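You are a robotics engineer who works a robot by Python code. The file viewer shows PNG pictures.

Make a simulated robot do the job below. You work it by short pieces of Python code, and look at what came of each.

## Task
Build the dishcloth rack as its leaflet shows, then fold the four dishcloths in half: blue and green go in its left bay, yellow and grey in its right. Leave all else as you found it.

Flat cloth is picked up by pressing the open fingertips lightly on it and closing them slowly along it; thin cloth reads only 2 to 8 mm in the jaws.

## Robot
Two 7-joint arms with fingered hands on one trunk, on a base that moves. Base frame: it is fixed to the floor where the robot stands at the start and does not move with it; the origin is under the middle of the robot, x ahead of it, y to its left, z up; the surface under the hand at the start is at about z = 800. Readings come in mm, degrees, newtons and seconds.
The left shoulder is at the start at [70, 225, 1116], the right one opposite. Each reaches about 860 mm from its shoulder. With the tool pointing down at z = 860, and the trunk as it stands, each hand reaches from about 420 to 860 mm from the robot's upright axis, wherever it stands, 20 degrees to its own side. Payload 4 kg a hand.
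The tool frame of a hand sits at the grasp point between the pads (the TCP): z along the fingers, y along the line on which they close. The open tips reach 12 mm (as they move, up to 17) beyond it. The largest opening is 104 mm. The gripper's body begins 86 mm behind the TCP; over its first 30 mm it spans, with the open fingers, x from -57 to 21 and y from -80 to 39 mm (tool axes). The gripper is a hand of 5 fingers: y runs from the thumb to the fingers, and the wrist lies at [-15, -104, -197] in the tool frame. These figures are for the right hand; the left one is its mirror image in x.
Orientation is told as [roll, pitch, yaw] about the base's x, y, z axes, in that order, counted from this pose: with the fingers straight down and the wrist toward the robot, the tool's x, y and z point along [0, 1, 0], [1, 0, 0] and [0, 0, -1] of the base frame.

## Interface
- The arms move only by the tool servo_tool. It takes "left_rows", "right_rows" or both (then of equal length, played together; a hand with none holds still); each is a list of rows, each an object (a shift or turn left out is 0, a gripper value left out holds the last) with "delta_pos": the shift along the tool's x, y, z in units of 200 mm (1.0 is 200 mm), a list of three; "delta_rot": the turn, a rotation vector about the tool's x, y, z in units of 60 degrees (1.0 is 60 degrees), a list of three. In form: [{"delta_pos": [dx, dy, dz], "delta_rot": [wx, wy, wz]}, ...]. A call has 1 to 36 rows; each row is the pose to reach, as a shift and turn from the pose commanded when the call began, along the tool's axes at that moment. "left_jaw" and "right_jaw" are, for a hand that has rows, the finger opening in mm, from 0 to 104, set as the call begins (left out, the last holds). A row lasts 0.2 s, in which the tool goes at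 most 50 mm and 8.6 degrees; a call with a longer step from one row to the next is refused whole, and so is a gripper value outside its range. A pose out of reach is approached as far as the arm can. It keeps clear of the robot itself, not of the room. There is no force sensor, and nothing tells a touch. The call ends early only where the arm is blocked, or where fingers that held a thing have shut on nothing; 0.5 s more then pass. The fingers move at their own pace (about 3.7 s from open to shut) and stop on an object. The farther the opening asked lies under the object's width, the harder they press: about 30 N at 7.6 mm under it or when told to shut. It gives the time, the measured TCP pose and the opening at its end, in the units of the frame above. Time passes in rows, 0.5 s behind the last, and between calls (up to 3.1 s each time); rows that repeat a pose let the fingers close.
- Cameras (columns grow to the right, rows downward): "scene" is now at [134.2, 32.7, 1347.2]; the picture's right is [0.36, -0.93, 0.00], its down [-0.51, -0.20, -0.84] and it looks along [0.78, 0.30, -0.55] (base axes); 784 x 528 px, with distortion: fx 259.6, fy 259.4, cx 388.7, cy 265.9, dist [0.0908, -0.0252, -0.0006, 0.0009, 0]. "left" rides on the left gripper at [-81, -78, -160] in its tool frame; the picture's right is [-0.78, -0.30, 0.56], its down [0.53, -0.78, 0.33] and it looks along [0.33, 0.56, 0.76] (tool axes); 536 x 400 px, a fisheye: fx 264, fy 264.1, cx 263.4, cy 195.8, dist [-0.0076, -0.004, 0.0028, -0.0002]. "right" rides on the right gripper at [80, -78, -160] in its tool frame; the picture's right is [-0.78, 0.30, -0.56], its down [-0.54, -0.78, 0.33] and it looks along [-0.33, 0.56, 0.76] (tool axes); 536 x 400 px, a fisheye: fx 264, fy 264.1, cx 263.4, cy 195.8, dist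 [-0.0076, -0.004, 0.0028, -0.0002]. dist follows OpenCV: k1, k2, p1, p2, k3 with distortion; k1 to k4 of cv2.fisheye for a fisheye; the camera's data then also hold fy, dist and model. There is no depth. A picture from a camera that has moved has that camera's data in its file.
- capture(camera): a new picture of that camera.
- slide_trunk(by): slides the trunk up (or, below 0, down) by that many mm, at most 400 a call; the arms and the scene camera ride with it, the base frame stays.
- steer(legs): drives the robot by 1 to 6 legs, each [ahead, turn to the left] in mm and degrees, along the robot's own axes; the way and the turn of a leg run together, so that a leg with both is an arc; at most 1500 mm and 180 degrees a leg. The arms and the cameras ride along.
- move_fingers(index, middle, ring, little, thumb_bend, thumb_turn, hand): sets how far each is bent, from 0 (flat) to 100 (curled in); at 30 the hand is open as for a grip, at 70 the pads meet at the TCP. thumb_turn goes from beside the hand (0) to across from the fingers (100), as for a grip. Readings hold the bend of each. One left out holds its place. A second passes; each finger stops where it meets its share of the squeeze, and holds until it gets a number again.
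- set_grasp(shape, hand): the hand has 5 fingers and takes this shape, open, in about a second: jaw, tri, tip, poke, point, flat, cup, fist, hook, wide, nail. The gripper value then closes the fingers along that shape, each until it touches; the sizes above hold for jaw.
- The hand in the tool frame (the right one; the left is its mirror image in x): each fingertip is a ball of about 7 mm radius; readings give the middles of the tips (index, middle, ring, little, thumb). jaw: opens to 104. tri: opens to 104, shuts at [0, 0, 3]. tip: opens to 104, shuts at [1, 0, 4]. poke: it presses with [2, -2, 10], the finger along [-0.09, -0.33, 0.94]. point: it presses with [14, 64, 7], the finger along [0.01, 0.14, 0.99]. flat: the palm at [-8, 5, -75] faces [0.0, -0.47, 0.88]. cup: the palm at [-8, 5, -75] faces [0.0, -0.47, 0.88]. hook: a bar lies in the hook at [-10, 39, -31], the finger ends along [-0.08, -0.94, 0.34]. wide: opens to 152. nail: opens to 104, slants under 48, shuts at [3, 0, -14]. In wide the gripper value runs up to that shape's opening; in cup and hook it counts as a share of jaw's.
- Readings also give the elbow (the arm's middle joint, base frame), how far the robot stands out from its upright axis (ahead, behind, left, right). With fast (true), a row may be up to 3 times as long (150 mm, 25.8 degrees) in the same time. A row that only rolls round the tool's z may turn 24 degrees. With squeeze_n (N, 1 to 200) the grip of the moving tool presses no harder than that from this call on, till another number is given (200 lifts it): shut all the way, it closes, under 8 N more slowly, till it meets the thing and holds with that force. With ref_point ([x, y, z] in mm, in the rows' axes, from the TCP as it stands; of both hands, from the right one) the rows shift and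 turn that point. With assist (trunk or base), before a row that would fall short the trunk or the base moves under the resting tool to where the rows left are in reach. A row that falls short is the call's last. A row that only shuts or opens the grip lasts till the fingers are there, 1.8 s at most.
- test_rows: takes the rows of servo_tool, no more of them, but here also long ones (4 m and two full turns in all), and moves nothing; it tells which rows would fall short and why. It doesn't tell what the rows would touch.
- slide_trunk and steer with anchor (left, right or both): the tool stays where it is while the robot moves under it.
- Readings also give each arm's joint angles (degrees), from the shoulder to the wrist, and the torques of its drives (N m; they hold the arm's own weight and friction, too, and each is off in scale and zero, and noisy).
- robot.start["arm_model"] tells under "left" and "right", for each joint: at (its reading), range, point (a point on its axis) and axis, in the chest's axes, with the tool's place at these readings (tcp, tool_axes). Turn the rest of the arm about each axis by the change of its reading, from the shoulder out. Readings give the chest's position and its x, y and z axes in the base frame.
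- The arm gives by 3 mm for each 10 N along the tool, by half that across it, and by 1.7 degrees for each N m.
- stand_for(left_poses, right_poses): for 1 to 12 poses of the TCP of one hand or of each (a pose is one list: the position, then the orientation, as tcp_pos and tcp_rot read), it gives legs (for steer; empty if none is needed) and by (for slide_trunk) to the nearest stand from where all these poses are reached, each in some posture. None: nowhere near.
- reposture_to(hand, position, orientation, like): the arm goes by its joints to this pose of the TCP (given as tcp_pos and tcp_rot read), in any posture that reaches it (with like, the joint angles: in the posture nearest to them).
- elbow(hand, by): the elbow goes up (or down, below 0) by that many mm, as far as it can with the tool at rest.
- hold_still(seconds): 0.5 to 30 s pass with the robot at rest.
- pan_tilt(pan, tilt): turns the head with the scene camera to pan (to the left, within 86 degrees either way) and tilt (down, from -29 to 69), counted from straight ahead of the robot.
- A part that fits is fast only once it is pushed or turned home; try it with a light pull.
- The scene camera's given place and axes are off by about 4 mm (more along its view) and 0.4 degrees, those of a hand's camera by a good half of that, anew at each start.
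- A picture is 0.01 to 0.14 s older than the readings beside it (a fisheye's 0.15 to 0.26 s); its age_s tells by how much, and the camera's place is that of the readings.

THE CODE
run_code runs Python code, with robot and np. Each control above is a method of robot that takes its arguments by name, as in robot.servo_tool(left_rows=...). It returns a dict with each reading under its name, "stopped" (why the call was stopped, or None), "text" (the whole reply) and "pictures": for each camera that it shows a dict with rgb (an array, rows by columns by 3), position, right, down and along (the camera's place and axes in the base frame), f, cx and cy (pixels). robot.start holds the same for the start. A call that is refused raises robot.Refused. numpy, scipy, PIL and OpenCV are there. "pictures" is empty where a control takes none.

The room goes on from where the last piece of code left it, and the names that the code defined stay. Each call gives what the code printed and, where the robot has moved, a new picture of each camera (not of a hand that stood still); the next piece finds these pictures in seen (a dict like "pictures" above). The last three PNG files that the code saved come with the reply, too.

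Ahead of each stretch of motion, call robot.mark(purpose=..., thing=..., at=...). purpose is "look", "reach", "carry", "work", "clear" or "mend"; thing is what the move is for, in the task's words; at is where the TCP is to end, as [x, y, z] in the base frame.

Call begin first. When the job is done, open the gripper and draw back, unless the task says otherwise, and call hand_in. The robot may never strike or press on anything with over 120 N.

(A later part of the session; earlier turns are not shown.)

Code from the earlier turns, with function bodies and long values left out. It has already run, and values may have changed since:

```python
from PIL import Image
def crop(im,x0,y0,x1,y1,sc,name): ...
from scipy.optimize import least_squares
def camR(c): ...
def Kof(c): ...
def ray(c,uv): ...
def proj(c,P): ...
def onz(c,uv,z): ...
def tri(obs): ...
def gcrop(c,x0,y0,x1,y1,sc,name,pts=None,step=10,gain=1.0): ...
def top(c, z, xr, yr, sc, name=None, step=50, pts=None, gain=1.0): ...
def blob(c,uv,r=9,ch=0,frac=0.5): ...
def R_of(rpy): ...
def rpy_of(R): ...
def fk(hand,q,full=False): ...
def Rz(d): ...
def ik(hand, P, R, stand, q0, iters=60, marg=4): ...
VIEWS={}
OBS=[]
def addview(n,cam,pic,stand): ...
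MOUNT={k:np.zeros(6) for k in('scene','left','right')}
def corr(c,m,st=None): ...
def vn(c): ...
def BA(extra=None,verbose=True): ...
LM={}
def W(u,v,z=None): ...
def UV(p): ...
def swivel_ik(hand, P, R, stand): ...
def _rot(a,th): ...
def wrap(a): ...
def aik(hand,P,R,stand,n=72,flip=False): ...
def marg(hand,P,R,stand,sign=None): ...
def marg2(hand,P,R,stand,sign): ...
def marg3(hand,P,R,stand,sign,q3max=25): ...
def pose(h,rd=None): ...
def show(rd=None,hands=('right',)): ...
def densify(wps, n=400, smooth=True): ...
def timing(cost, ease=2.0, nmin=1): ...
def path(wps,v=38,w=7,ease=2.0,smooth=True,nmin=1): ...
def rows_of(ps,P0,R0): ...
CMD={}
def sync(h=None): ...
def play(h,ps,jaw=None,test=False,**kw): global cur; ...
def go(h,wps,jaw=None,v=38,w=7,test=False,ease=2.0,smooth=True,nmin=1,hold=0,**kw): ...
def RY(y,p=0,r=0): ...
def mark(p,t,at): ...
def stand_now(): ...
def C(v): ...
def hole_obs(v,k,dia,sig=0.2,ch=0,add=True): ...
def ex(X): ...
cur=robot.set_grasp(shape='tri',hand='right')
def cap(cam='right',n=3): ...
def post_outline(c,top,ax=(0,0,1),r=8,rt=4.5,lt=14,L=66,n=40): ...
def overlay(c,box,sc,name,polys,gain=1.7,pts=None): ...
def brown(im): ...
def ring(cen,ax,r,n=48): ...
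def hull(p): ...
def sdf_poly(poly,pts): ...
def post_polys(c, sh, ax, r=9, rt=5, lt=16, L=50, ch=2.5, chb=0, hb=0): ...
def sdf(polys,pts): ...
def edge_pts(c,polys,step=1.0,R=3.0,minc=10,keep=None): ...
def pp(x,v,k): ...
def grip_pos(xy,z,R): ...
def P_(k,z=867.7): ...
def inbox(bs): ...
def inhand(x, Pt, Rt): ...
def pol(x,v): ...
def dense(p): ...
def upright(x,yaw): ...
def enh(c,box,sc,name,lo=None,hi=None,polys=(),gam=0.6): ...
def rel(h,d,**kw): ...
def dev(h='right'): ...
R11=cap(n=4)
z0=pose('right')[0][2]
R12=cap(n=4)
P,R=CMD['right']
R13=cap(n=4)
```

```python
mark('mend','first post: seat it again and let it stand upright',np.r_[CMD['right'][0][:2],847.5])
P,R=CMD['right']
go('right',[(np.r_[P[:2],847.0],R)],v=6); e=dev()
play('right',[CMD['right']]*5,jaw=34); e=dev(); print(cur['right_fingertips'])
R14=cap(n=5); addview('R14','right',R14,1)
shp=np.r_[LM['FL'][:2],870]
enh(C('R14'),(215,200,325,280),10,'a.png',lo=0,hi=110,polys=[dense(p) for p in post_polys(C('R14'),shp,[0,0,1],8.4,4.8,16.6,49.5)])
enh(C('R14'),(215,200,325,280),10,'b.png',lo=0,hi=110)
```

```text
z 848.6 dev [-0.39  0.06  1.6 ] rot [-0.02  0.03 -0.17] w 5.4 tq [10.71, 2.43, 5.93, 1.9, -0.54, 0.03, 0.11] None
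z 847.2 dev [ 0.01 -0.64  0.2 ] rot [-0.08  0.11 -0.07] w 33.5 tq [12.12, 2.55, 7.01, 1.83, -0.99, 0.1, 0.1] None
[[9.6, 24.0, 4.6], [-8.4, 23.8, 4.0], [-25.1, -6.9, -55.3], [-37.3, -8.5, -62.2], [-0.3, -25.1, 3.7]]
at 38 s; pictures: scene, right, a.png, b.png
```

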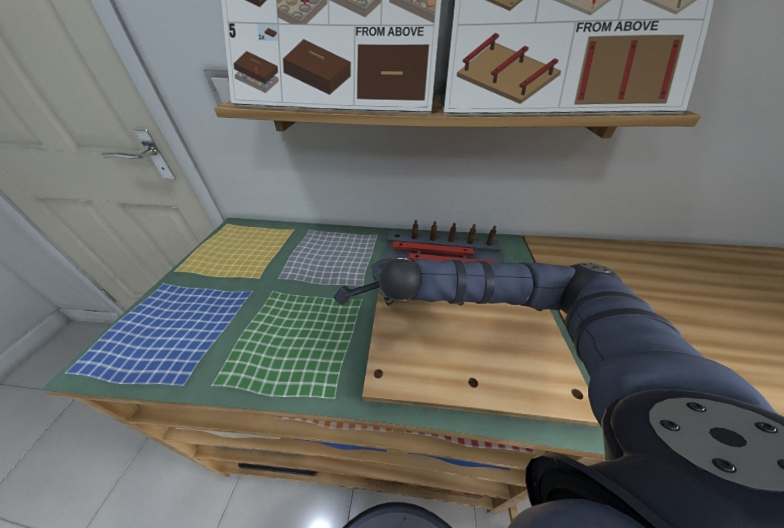

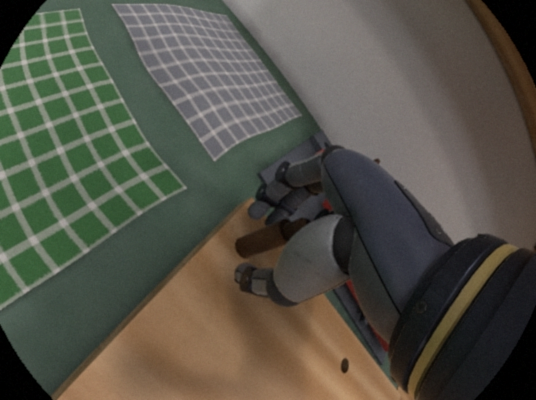

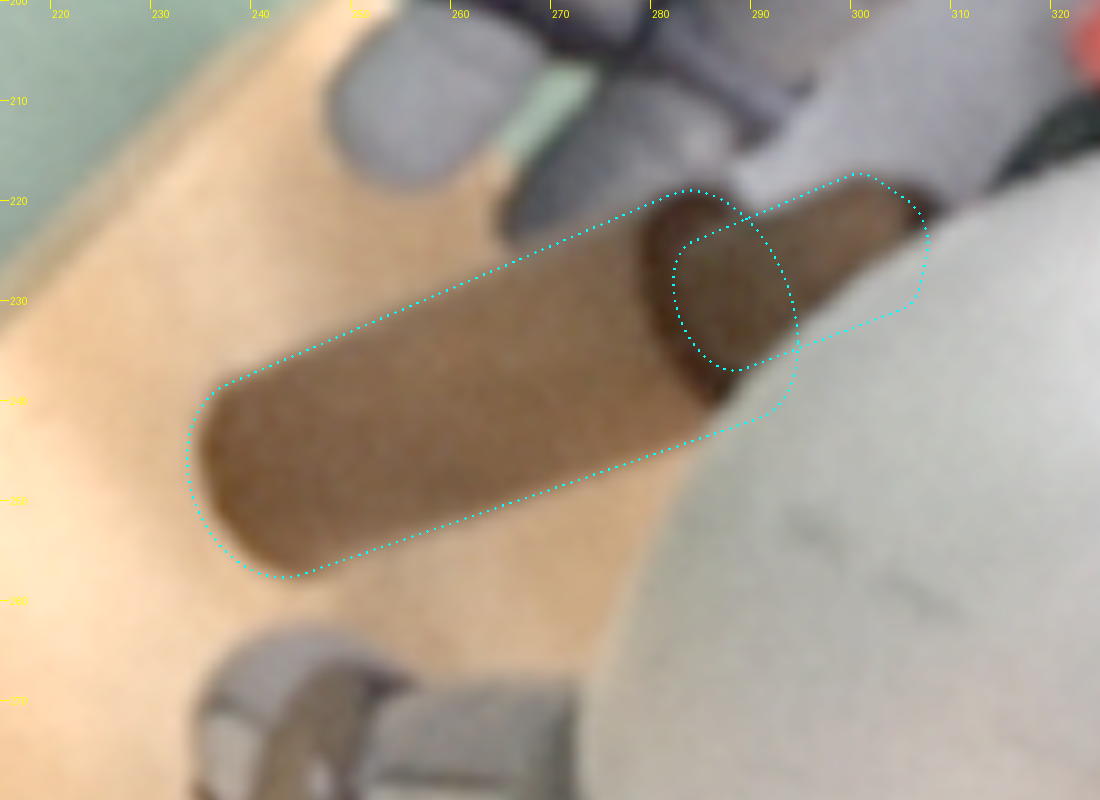

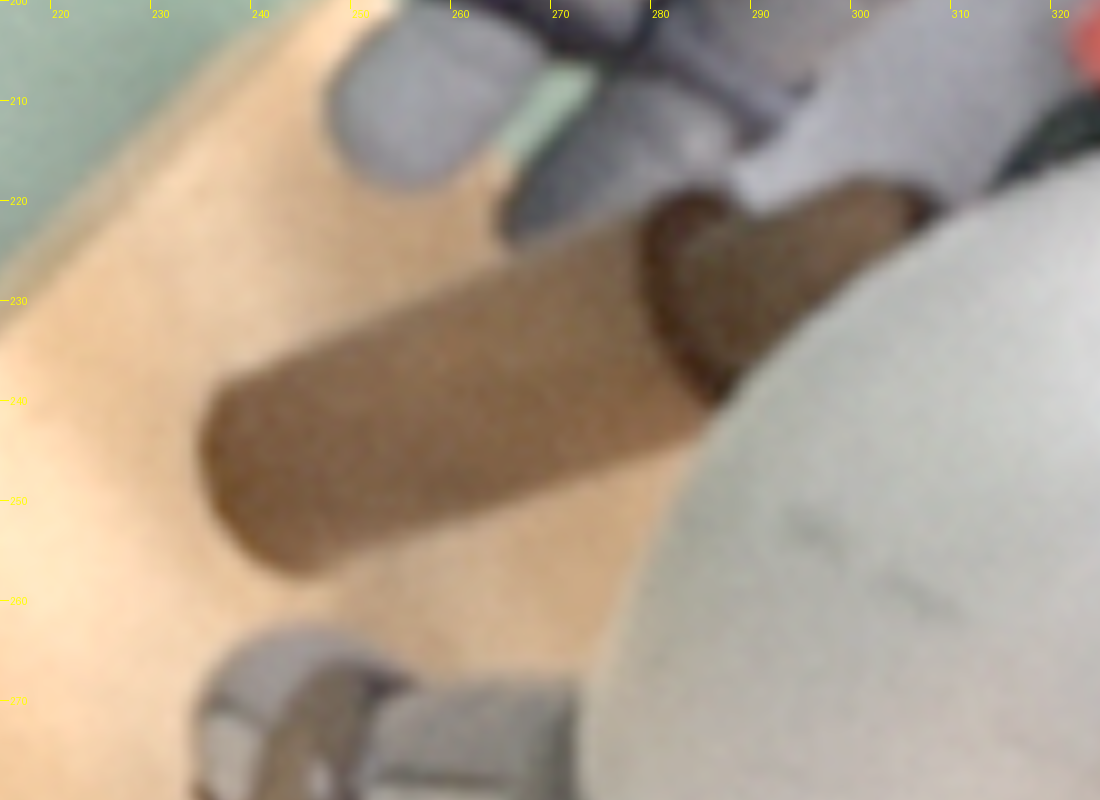

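```python
def Jv(h,rd=None):
    rd=rd or cur; p,r_,pts,axs=fk(h,rd[h+'_joint angles'],True); A=np.array(rd['chest axes']).T
    return (A@np.cross(axs,p-pts).T)/1000
J=Jv('right'); print(J[2])
t0=np.array([12.0,2.6,7.05,1.85,-1.0,0.05,0.09])
for dv,t in ((3.5,[8.63,3.37,4.64,1.06,0.02,-0.01,0.08]),(6.3,[7.34,2.09,3.06,0.61,0.41,0.13,0.1]),(8.9,[4.77,3.0,1.29,-0.35,1.13,0.04,0.09]),(10.5,[4.76,2.91,1.08,-0.67,1.05,-0.45,0.03]),(12.5,[2.74,2.11,-0.4,-1.27,1.99,-0.09,0.04])):
    print(dv,np.linalg.lstsq(J.T,np.array(t)-t0,rcond=None)[0])
for v in('R9','R10','R11','R12','R13','R14'): print(v,VIEWS[v][1]['position'])
print(cur['chest position'],cur['chest axes'])
```

```text
[ 0.46 -0.01  0.36  0.13 -0.13  0.02  0.01]
3.5 [-0.19 -1.49 -6.43]
6.3 [ -0.15   1.46 -11.03]
8.9 [  0.59   0.37 -16.3 ]
10.5 [  1.05   0.42 -16.8 ]
12.5 [  1.02   2.59 -22.09]
R9 [507.7 452.4 993.3]
R10 [507.2 452.  984.5]
R11 [506.6 451.9 983.1]
R12 [505.  452.2 979.8]
R13 [507.7 452.3 986.6]
R14 [507.9 451.8 982.1]
[110.8, 224.2, 1116.3] [[0.7432, 0.669, -0.0001], [-0.669, 0.7432, 0.0], [0.0001, 0.0001, 1.0]]
at 38 s; pictures: none, as the robot has not moved
```

```python
hole_obs('R8','FM',18,0.3); hole_obs('R14','FM',18,0.3)
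OBS.append(('R8','FL',proj(C('R8'),LM['FL'])+[-0.1,-0.75],0.15))
BA(ex,False); print(MOUNT['right'],LM['FL'])
def fit_post(v,sh,L,keep,free=('x','y','z'),r=8.4,R=3,ax=(0,0,1),extra=None):
    c=C(v); x=np.r_[sh,0,0].astype(float); x0=x.copy()
    sig=np.array([30 if 'x' in free else .01,30 if 'y' in free else .01,30 if 'z' in free else .01,.2 if 't' in free else 1e-4,.2 if 't' in free else 1e-4])
    zb=sh[2]-L
    f=lambda x:post_polys(c,x[:3],np.array(ax)+[x[3],x[4],0],r,4.8,16.6,x[2]-zb)
    for it in range(3):
        e=edge_pts(c,f(x),keep=keep,R=R)
        rr=least_squares(lambda x:np.r_[sdf(f(x),e)/0.3,(x-x0)/sig],x,loss='soft_l1',diff_step=None,x_scale=[1,1,1,.02,.02]); x=rr.x
    return x,e,f(x),np.std(rr.fun[:-5])*0.3
def tool_of(v):
    c=VIEWS[v][1]; cam=VIEWS[v][0]
    return CAMT(c,cam)
Pt,Rt=pose('right'); c=VIEWS['R14'][1]
RCT=Rt.T@camR(c); PCT=Rt.T@(c['position']-Pt); print(PCT)
def CAMT(c,cam='right'):
    R=camR(c)@RCT.T; return c['position']-R@PCT,R
x4,e,pl,sd=fit_post('R4',P_('p1',868),52.3,inbox([(220,225,268,244),(220,240,236,262),(248,248,276,262)]),free=('x','y'))
P4,R4_=tool_of('R4'); print('post in tool at first pick',R4_.T@(np.r_[x4[:2],846]-P4),sd)
x14,e,pl,sd=fit_post('R14',np.r_[LM['FL'][:2],870],49.5,inbox([(230,225,264,260),(262,240,284,255),(290,214,306,222)]),free=('x','y','z')); print(x14,sd,x14[:2]-LM['FL'][:2])
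tips14=np.array(cur['right_fingertips']); tips4=np.array([[8.3,24,4],[-9.3,24,4],[0.3,-24.3,3]])
def ballring(c,p,r=7): d=p-c['position']; return proj(c,ring(p,d,r))
enh(C('R14'),(215,190,325,295),9,'a.png',lo=0,hi=130,polys=[dense(p) for p in pl]+[ballring(C('R14'),Pt+Rt@t) for t in tips14[[0,1,4]]])
enh(C('R4'),(215,190,325,295),9,'b.png',lo=0,hi=130,polys=[ballring(C('R4'),P4+R4_@t) for t in tips4])
```

```text
R8 FM dpx [-0.24 -0.51] dia 17.7
R14 FM dpx [ 1.01 -0.15] dia 17.9
[ 0.6   1.98  1.81 -0.05  0.03  0.12] [654.01 422.6  820.71]
[  80.62  -77.12 -159.99]
post in tool at first pick [-0.65 -0.39  3.72] 0.55075437111597
[654.74 421.99 870.46  -0.    -0.  ] 0.22499040789472666 [ 0.73 -0.62]
at 38 s; pictures: a.png, b.png
```

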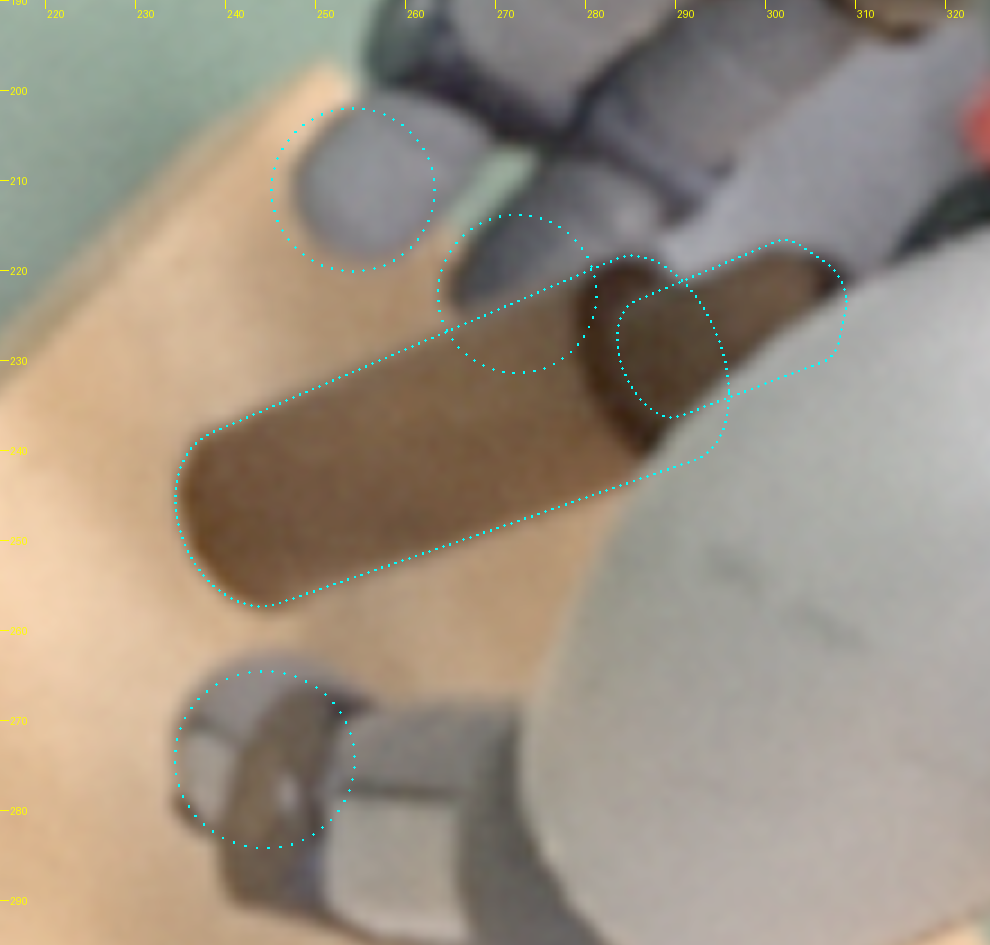

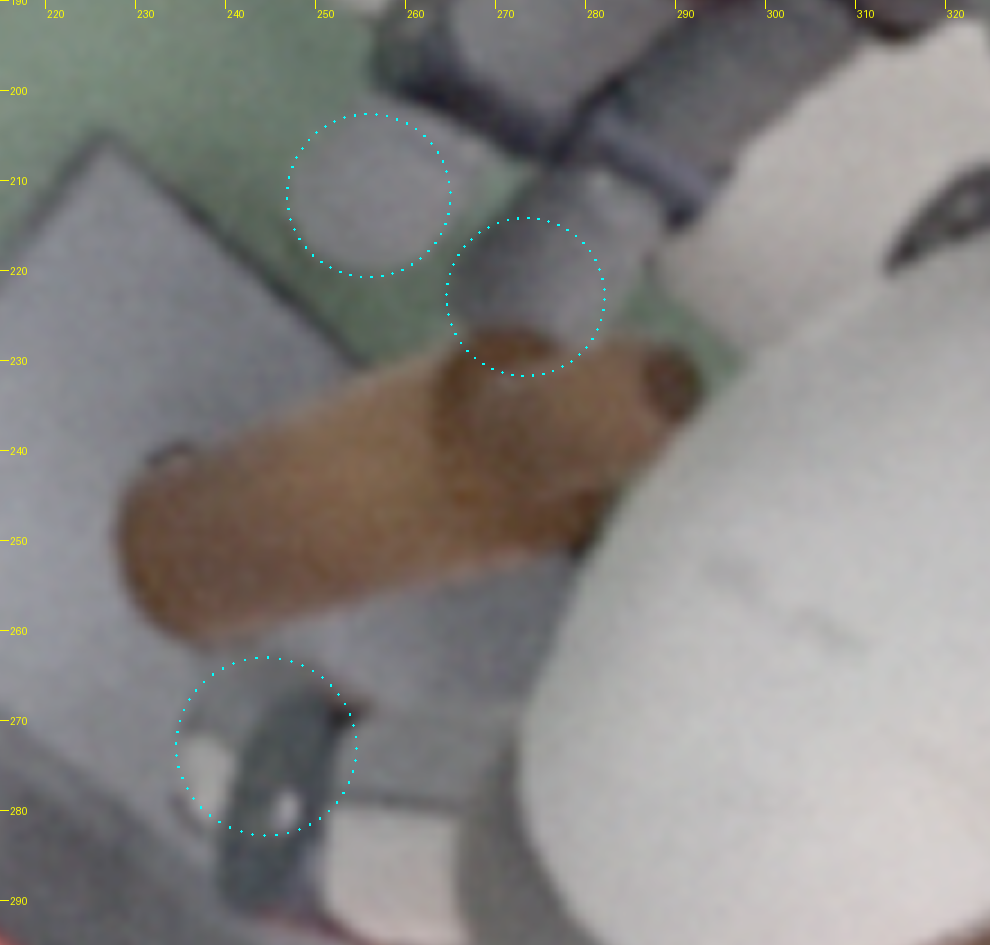

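```python
GOFF=np.array([-0.2,1.0,0])
Rg=RY(22); g=grip_pos(x14[:2],851,Rg)
mark('mend','first post: grip it squarely and press it home',g)
go('right',[(g,Rg)],v=10,w=4); dev()
R15=cap(); addview('R15','right',R15,1)
play('right',[CMD['right']]*2,jaw=8,squeeze_n=200); dev(); print(cur['right_fingertips'],cur['right_bend'])
R16=cap(); addview('R16','right',R16,1)
enh(C('R15'),(215,200,325,280),9,'a.png',lo=0,hi=130,polys=[dense(p) for p in post_polys(C('R15'),x14[:3],[0,0,1],8.4,4.8,16.6,49.7)])
enh(C('R16'),(215,200,325,280),9,'b.png',lo=0,hi=130,polys=[dense(p) for p in post_polys(C('R16'),x14[:3],[0,0,1],8.4,4.8,16.6,49.7)])
```

```text
z 851.1 dev [-0.39 -0.    0.1 ] rot [-0.17 -0.11 -0.1 ] w 33.5 tq [12.44, 3.53, 7.29, 1.97, -0.89, 0.18, 0.15] None
z 851.0 dev [-0.49 -0.2   0.  ] rot [-0.2  -0.25 -0.1 ] w 11.2 tq [12.61, 3.37, 7.3, 1.6, -0.76, 0.29, 0.11] None
[[9.0, 11.9, 3.8], [-9.4, 10.7, 3.9], [-24.9, -6.9, -61.8], [-36.4, -7.0, -68.0], [0.4, -12.1, 2.1]] [66.0, 67.0, 100.0, 100.0, 66.0, 100.0]
at 40 s; pictures: scene, right, a.png, b.png
```

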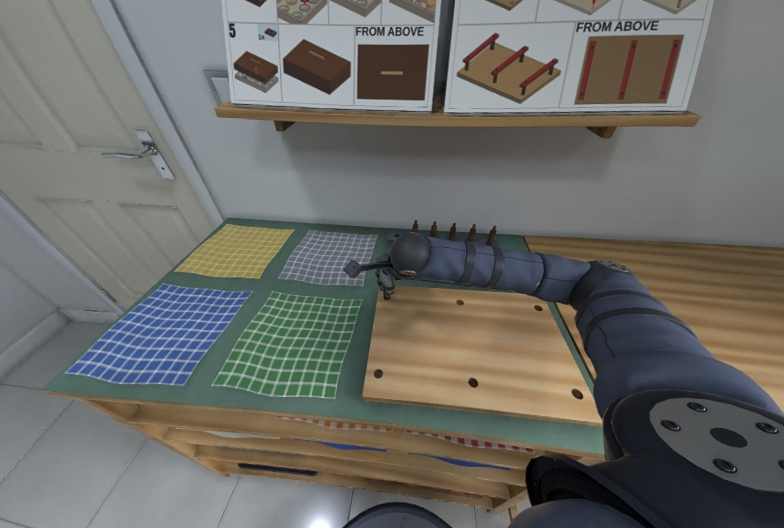

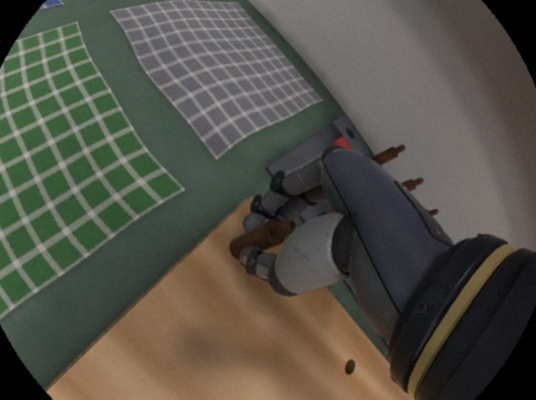

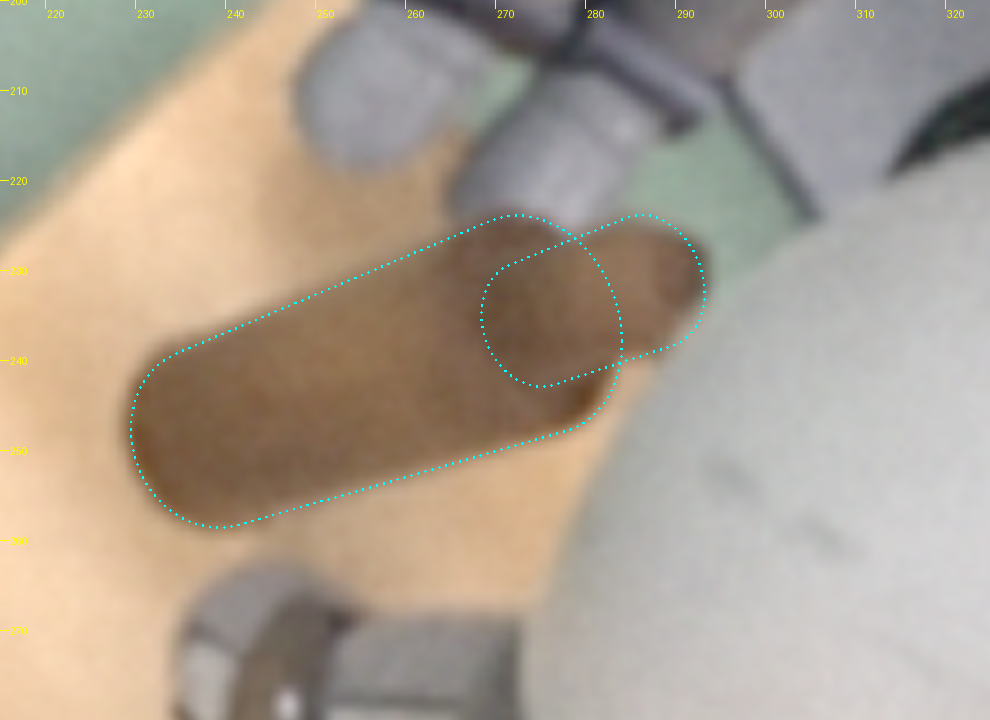

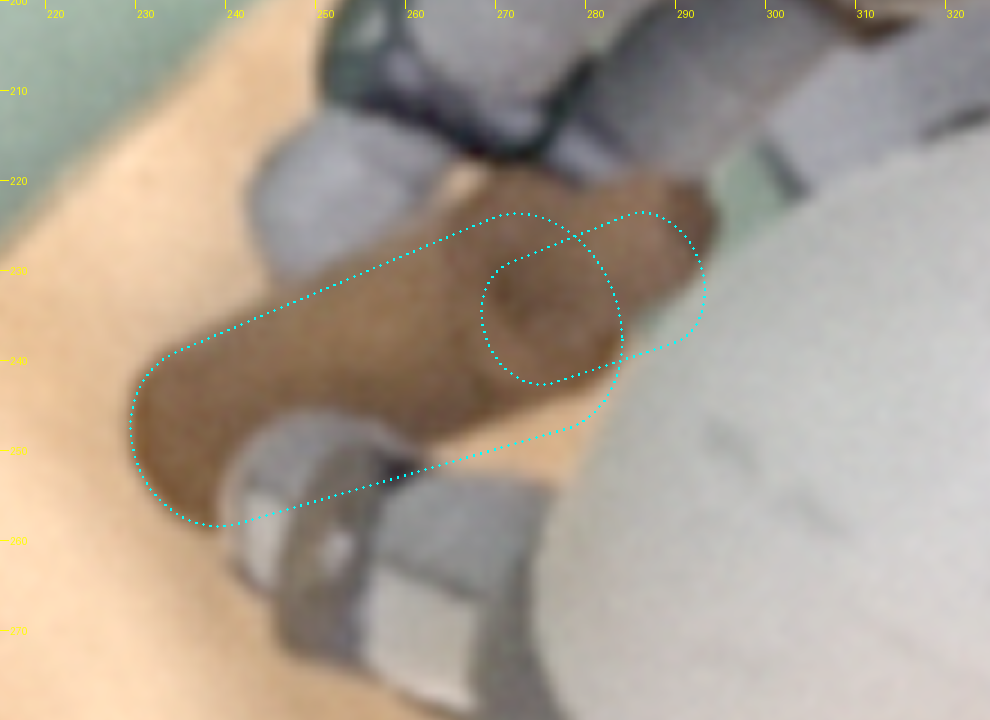

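```python
GOFF=np.array([-0.2,3.2,0]); g=grip_pos(x14[:2],851,Rg)
mark('work','press the first post home',g-[0,0,3])
go('right',[(g,Rg)],v=4); dev(); t0=np.array(cur['right_joint torques'])
R17=cap(); addview('R17','right',R17,1)
def force(h='right',base=None):
    return np.linalg.lstsq(Jv(h).T,np.array(cur[h+'_joint torques'])-(t0 if base is None else base),rcond=None)[0]
z0=pose('right')[0][2]
for dz in (5,5,4):
    rel('right',[0,0,-dz],v=4); e=dev(); print(force(),cur['right_fingertips'][:2],cur['right_fingertips'][4])
    if z0-pose('right')[0][2]>2.0 or cur['stopped']: break
R18=cap(); addview('R18','right',R18,1)
enh(C('R17'),(215,200,325,280),9,'a.png',lo=0,hi=130,polys=[dense(p) for p in post_polys(C('R17'),x14[:3],[0,0,1],8.4,4.8,16.6,49.7)])
enh(C('R18'),(215,200,325,280),9,'b.png',lo=0,hi=130,polys=[dense(p) for p in post_polys(C('R18'),x14[:3],[0,0,1],8.4,4.8,16.6,49.7)])
```

```text
z 851.2 dev [ 0.04 -0.09  0.2 ] rot [-0.06 -0.28 -0.1 ] w 11.5 tq [11.47, 3.52, 7.07, 1.85, -0.56, 0.16, 0.05] None
z 849.3 dev [-0.06 -0.19  3.3 ] rot [ 0.16 -0.25 -0.1 ] w 12.6 tq [9.44, 3.37, 5.42, 1.53, 0.03, 0.09, 0.12] None
[-0.57  0.04 -4.19] [[8.9, 11.9, 3.3], [-8.3, 11.5, 2.8]] [0.4, -12.1, 2.1]
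z 848.6 dev [0.14 0.21 7.6 ] rot [ 0.41 -0.45 -0.1 ] w 11.9 tq [6.56, 3.42, 2.74, 0.21, 0.55, -0.23, 0.0] None
[  0.62   0.99 -11.7 ] [[8.6, 12.4, 4.5], [-8.3, 11.5, 2.8]] [0.4, -12.1, 2.1]
at 43 s; pictures: scene, a.png, b.png
```

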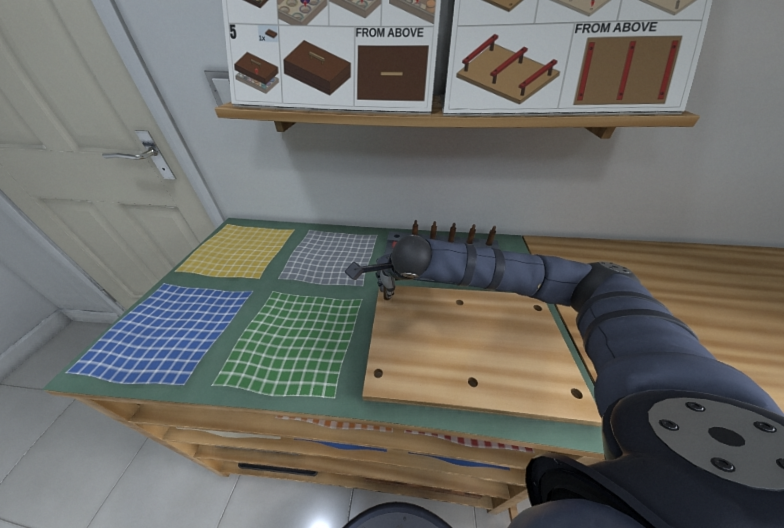

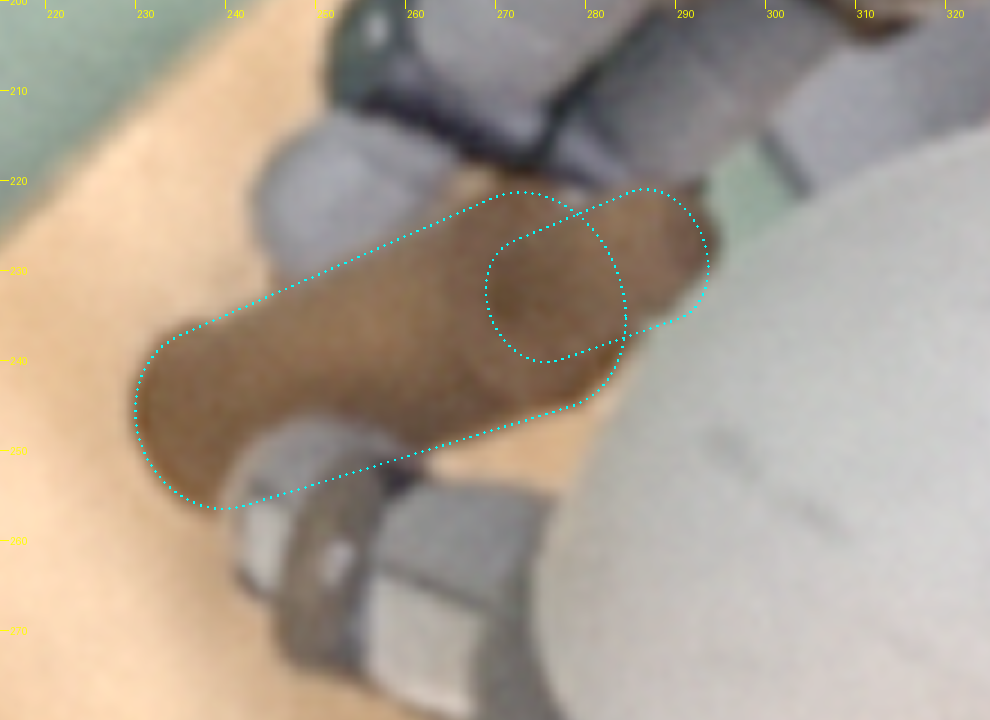

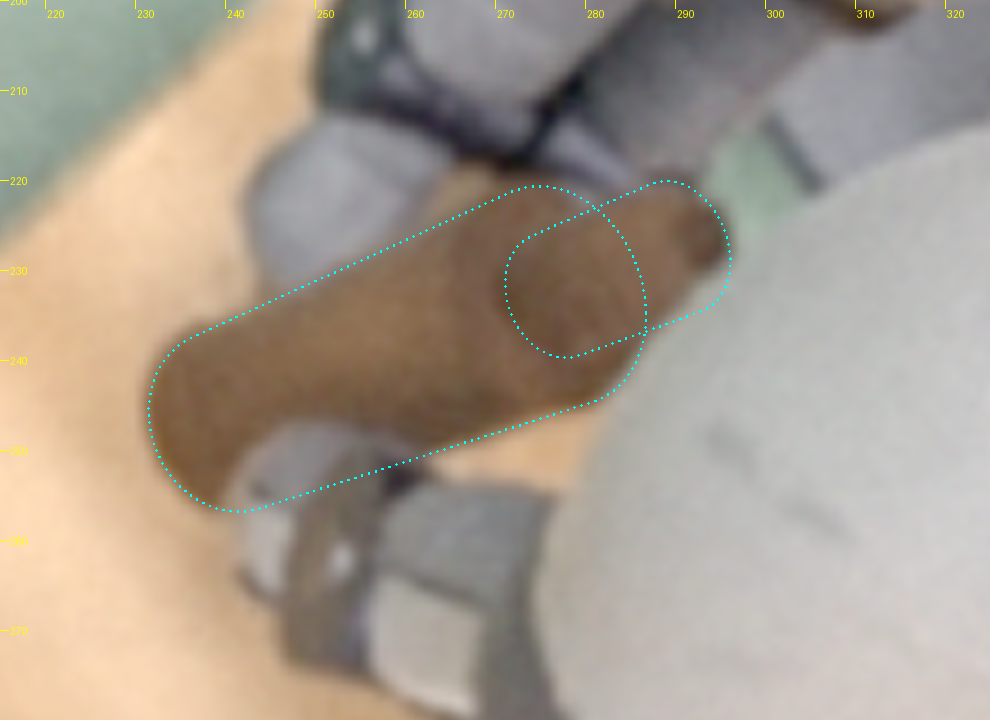

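```python
def tipz(v,sh):
    # post height from the tenon's tip edge along the post's image axis
    c=C(v); a=proj(c,sh); b=proj(c,sh+[0,0,16.6]); d=(b-a)/np.linalg.norm(b-a)
    pl=post_polys(c,sh,[0,0,1],8.4,4.8,16.6,49.7); e=edge_pts(c,pl,keep=lambda p:(p-b)@d>1.0,R=3.5,step=0.5)
    if len(e)==0: return np.nan
    return np.median(sdf(pl,e))/(np.linalg.norm(b-a)/16.6)
for v in('R15','R17','R18'): print(v,tipz(v,x14[:3]))
ims=[]
for i,dz in enumerate((5,5,5)):
    zb=pose('right')[0][2]
    rel('right',[0,0,-dz],v=4); e=dev(); print(force(),cur['right_fingertips'][:2],cur['right_fingertips'][4])
    addview('T','right',cap(n=2),1); print('  tip',tipz('T',x14[:3]))
    ims.append(np.array(enh(C('T'),(220,205,315,270),6,None,lo=0,hi=130,polys=[dense(p) for p in post_polys(C('T'),x14[:3],[0,0,1],8.4,4.8,16.6,49.7)])))
    if zb-pose('right')[0][2]>2.2 or cur['stopped']: break
Image.fromarray(np.hstack(ims)).save('a.png')
```

```text
R15 0.6716576401785889
R17 1.8989335714118574
R18 0.4362365447001637
z 846.4 dev [-0.06  0.71 10.4 ] rot [ 0.61 -0.56 -0.1 ] w 13.0 tq [4.11, 2.56, 0.63, -0.64, 0.96, -0.47, -0.01] None
[  1.05   3.22 -18.18] [[9.2, 10.5, 2.5], [-9.7, 11.7, 2.9]] [-1.0, -11.8, 1.6]
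  tip -0.0780688513154081
at 44 s; pictures: scene, a.png
```

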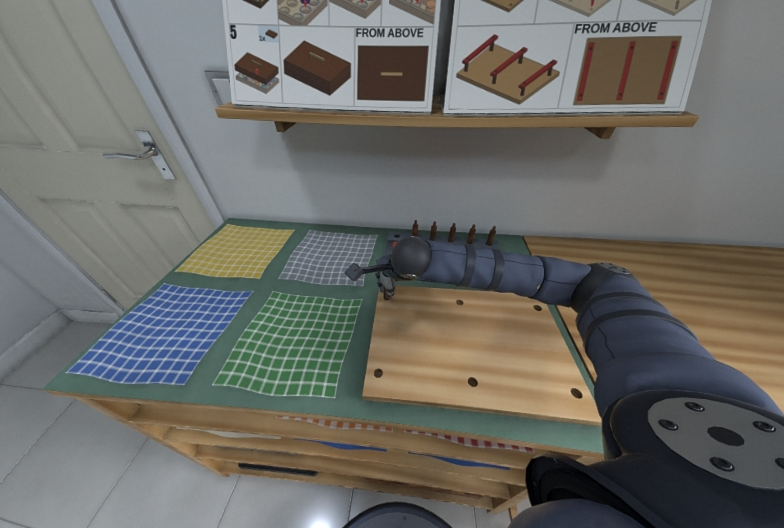

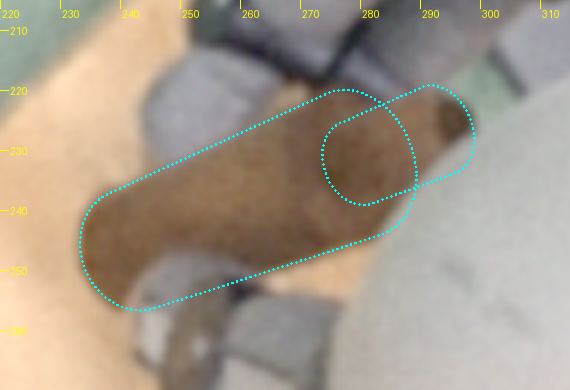

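```python
P,R=CMD['right']
for z in (848.0,849.5):
    go('right',[(np.r_[P[:2],z],R)],v=6); e=dev(); print(force())
    addview('T','right',cap(n=2),1); print('  tip',tipz('T',x14[:3]))
enh(C('T'),(220,205,315,270),10,'a.png',lo=0,hi=130,polys=[dense(p) for p in post_polys(C('T'),x14[:3],[0,0,1],8.4,4.8,16.6,49.7)])
```

```text
z 847.8 dev [ 0.14 -0.29 -0.2 ] rot [-0.08 -0.05 -0.1 ] w 11.5 tq [11.88, 2.61, 6.82, 1.72, -0.43, 0.15, 0.09] None
[ 0.12  1.95 -0.67]
  tip 0.4204770628689734
z 849.2 dev [ 0.04 -0.19 -0.3 ] rot [-0.05  0.08 -0.1 ] w 10.1 tq [12.63, 3.39, 7.54, 1.95, -0.68, 0.27, 0.08] None
[0.24 0.46 1.69]
  tip 0.40394592453570016
at 46 s; pictures: scene, a.png
```

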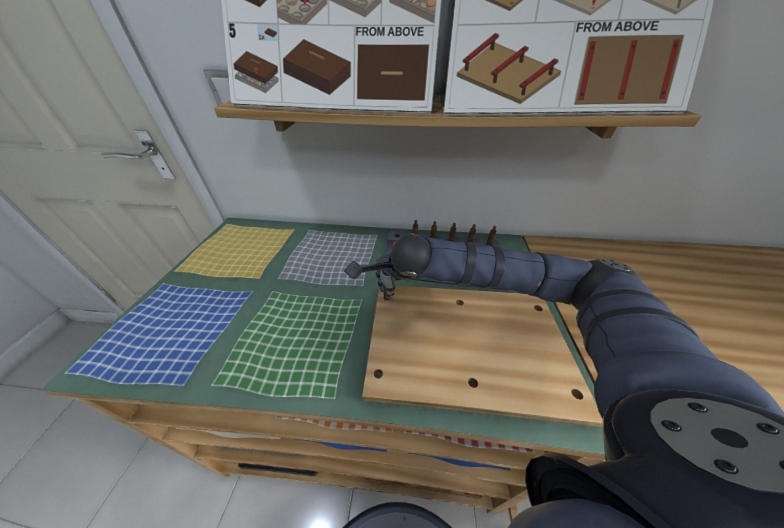

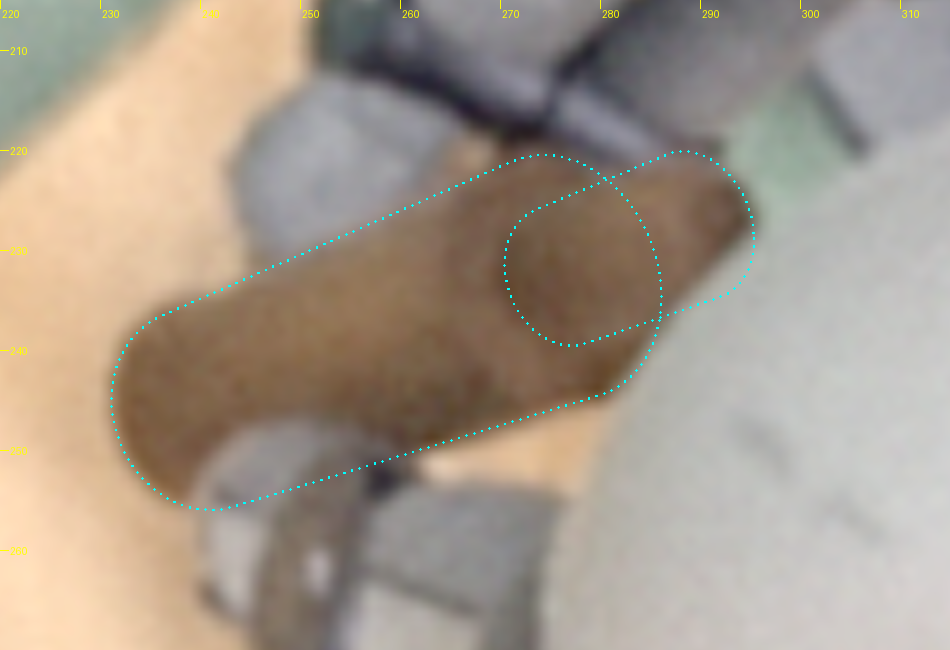

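```python
go('right',[(np.r_[P[:2],852.0],R)],v=6); e=dev(); print(force(),cur['right_fingertips'])
addview('T','right',cap(n=3),1); print('  tip',tipz('T',x14[:3]))
enh(C('T'),(220,205,315,270),10,'a.png',lo=0,hi=130,polys=[dense(p) for p in post_polys(C('T'),x14[:3],[0,0,1],8.4,4.8,16.6,49.7)])
```

```text
z 852.3 dev [-0.66 -0.19  0.3 ] rot [-0.  -0.  -0.1] w 10.8 tq [12.76, 3.05, 7.45, 1.75, -0.6, 0.2, 0.07] None
[0.52 1.32 1.23] [[9.1, 12.2, 4.1], [-8.8, 11.8, 3.6], [-24.4, -4.0, -65.0], [-37.0, -4.9, -70.4], [-0.4, -12.5, 3.2]]
  tip 0.8069236033013604
at 47 s; pictures: scene, right, a.png
```

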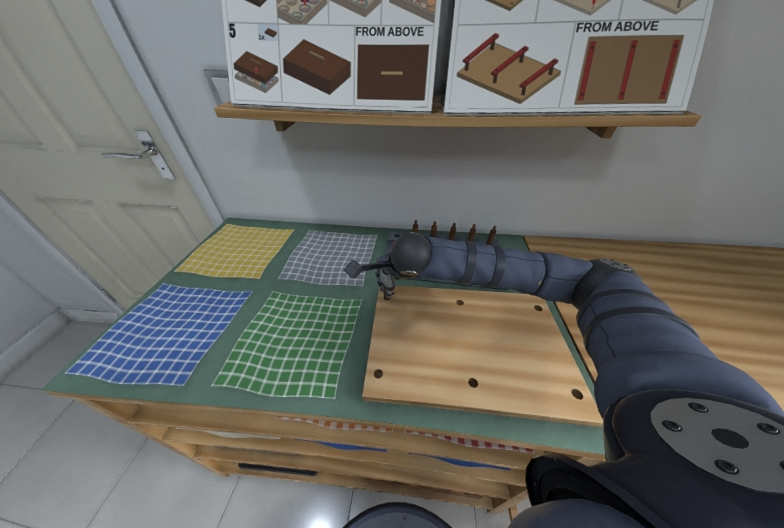

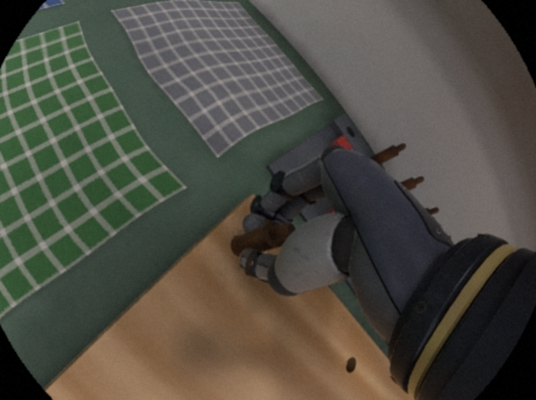

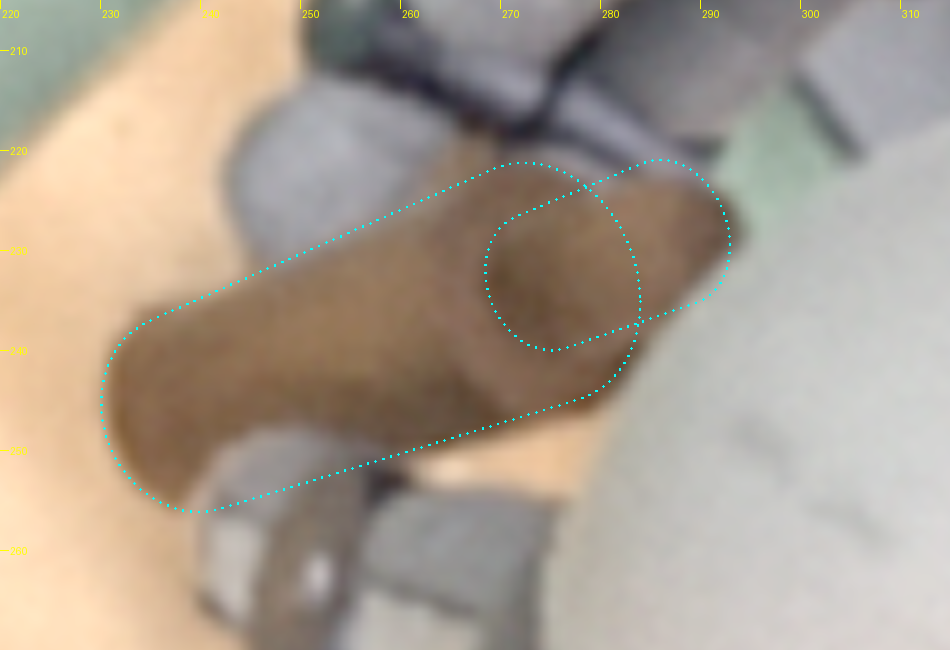

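```python
ims=[]
for v,k in (('R0','NM'),('R0','NR'),('L0','NL'),('R2','FL'),('R2','FM'),('R8','FL')):
    c=C(v); u=proj(c,LM[k]).round().astype(int); box=(u[0]-15,u[1]-15,u[0]+15,u[1]+15)
    sub=c['rgb'][box[1]+10:box[3]-10,box[0]+10:box[2]-10]
    pl=[proj(c,ring(LM[k]-[0,0,d],[0,0,1],9,24)) for d in(0,14,20)]
    d=c['position']-LM[k]; print(v,k,np.degrees(np.arctan2(np.hypot(d[0],d[1]),d[2])))
    ims.append(np.vstack([np.array(enh(c,box,14,None,lo=sub.min()*0.6,hi=sub.max()*1.3,polys=p,gam=1)) for p in ((),pl)]))
Image.fromarray(np.hstack(ims[:3])).save('a.png'); Image.fromarray(np.hstack(ims[3:])).save('b.png')
```

```text
R0 NM 18.1418334623217
R0 NR 18.100120984210108
L0 NL 25.783838280004698
R2 FL 7.449657328066458
R2 FM 34.59826842399984
R8 FL 38.92193491852188
at 47 s; pictures: a.png, b.png
```

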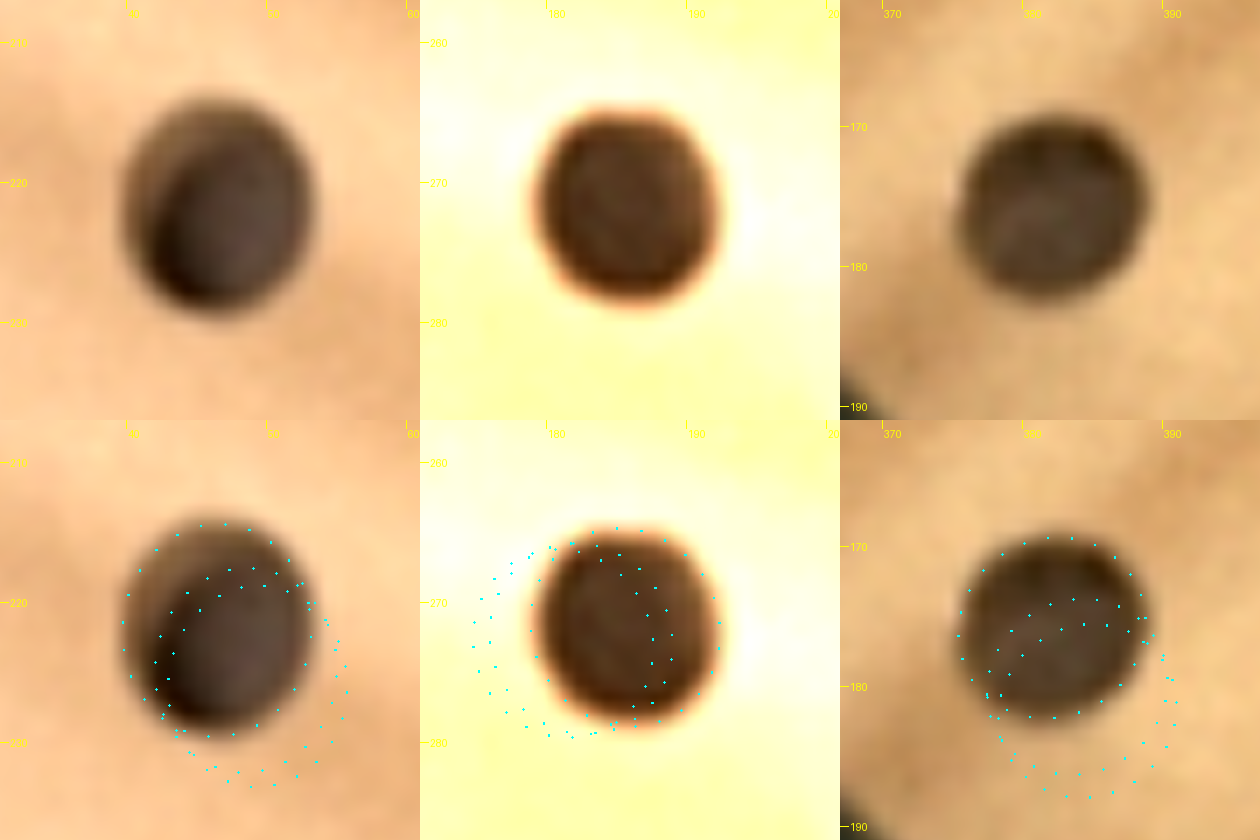

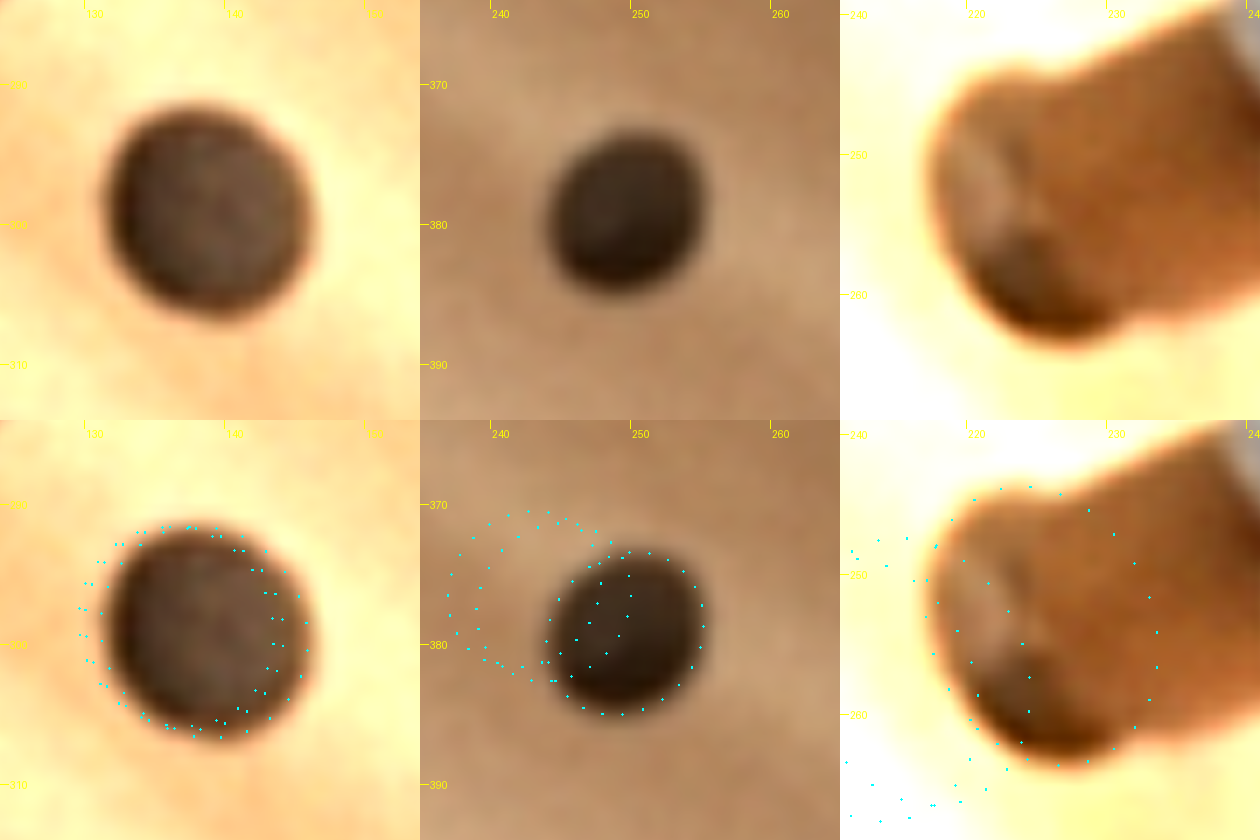

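```python
go('right',[(np.r_[P[:2],849.0],R)],v=6)
play('right',[CMD['right']],jaw=24)
go('right',[(np.r_[P[:2],882.0],R)],v=20); dev()
addview('Ta','right',cap(n=3),1)
play('right',[CMD['right']]*2,jaw=2); dev(); print(cur['right_fingertips'])
t0=np.array(cur['right_joint torques'])
for dz in (8,8):
    rel('right',[0,0,-dz],v=4); e=dev(); print(force(),cur['right_fingertips'][:2],cur['right_fingertips'][4])
    if cur['stopped']: break
addview('T','right',cap(n=3),1)
enh(C('Ta'),(200,205,315,280),9,'a.png',lo=0,hi=130,polys=[dense(p) for p in post_polys(C('Ta'),x14[:3],[0,0,1],8.4,4.8,16.6,49.7)])
enh(C('T'),(200,205,315,280),9,'b.png',lo=0,hi=130,polys=[dense(p) for p in post_polys(C('T'),x14[:3],[0,0,1],8.4,4.8,16.6,49.7)])
```

```text
z 882.6 dev [-0.86 -0.29  0.6 ] rot [-0.05  0.08 -0.1 ] w 25.2 tq [12.22, 2.37, 7.27, 0.96, -0.84, 0.38, 0.07] None
z 883.5 dev [-2.76 -0.59  1.5 ] rot [-0. -0.  0.] w 0.0 tq [12.06, 3.84, 7.41, -0.23, -1.43, 0.26, 0.1] None
[[9.3, 4.2, 3.4], [-8.9, -3.3, -0.9], [-24.7, -7.1, -62.3], [-35.7, -7.5, -67.7], [2.5, 1.7, -0.7]]
z 882.2 dev [-2.86  1.01  8.2 ] rot [ 0.55 -0.47  0.1 ] w 0.0 tq [6.87, 5.18, 3.38, -1.36, -0.52, -0.66, -0.08] None
[ 0.07 -3.02 -9.98] [[7.7, 3.0, 2.7], [-9.4, -9.1, -3.8]] [0.1, 2.9, -1.0]
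z 881.7 dev [-2.86  1.81 15.7 ] rot [ 1.05 -0.86  0.1 ] w 0.0 tq [1.63, 5.12, -1.16, -3.08, 0.71, -1.51, -0.16] None
[  0.82  -2.39 -22.22] [[7.7, 3.0, 2.7], [-9.4, -9.1, -3.8]] [0.1, 2.9, -1.0]
at 54 s; pictures: scene, right, left, a.png, b.png
```

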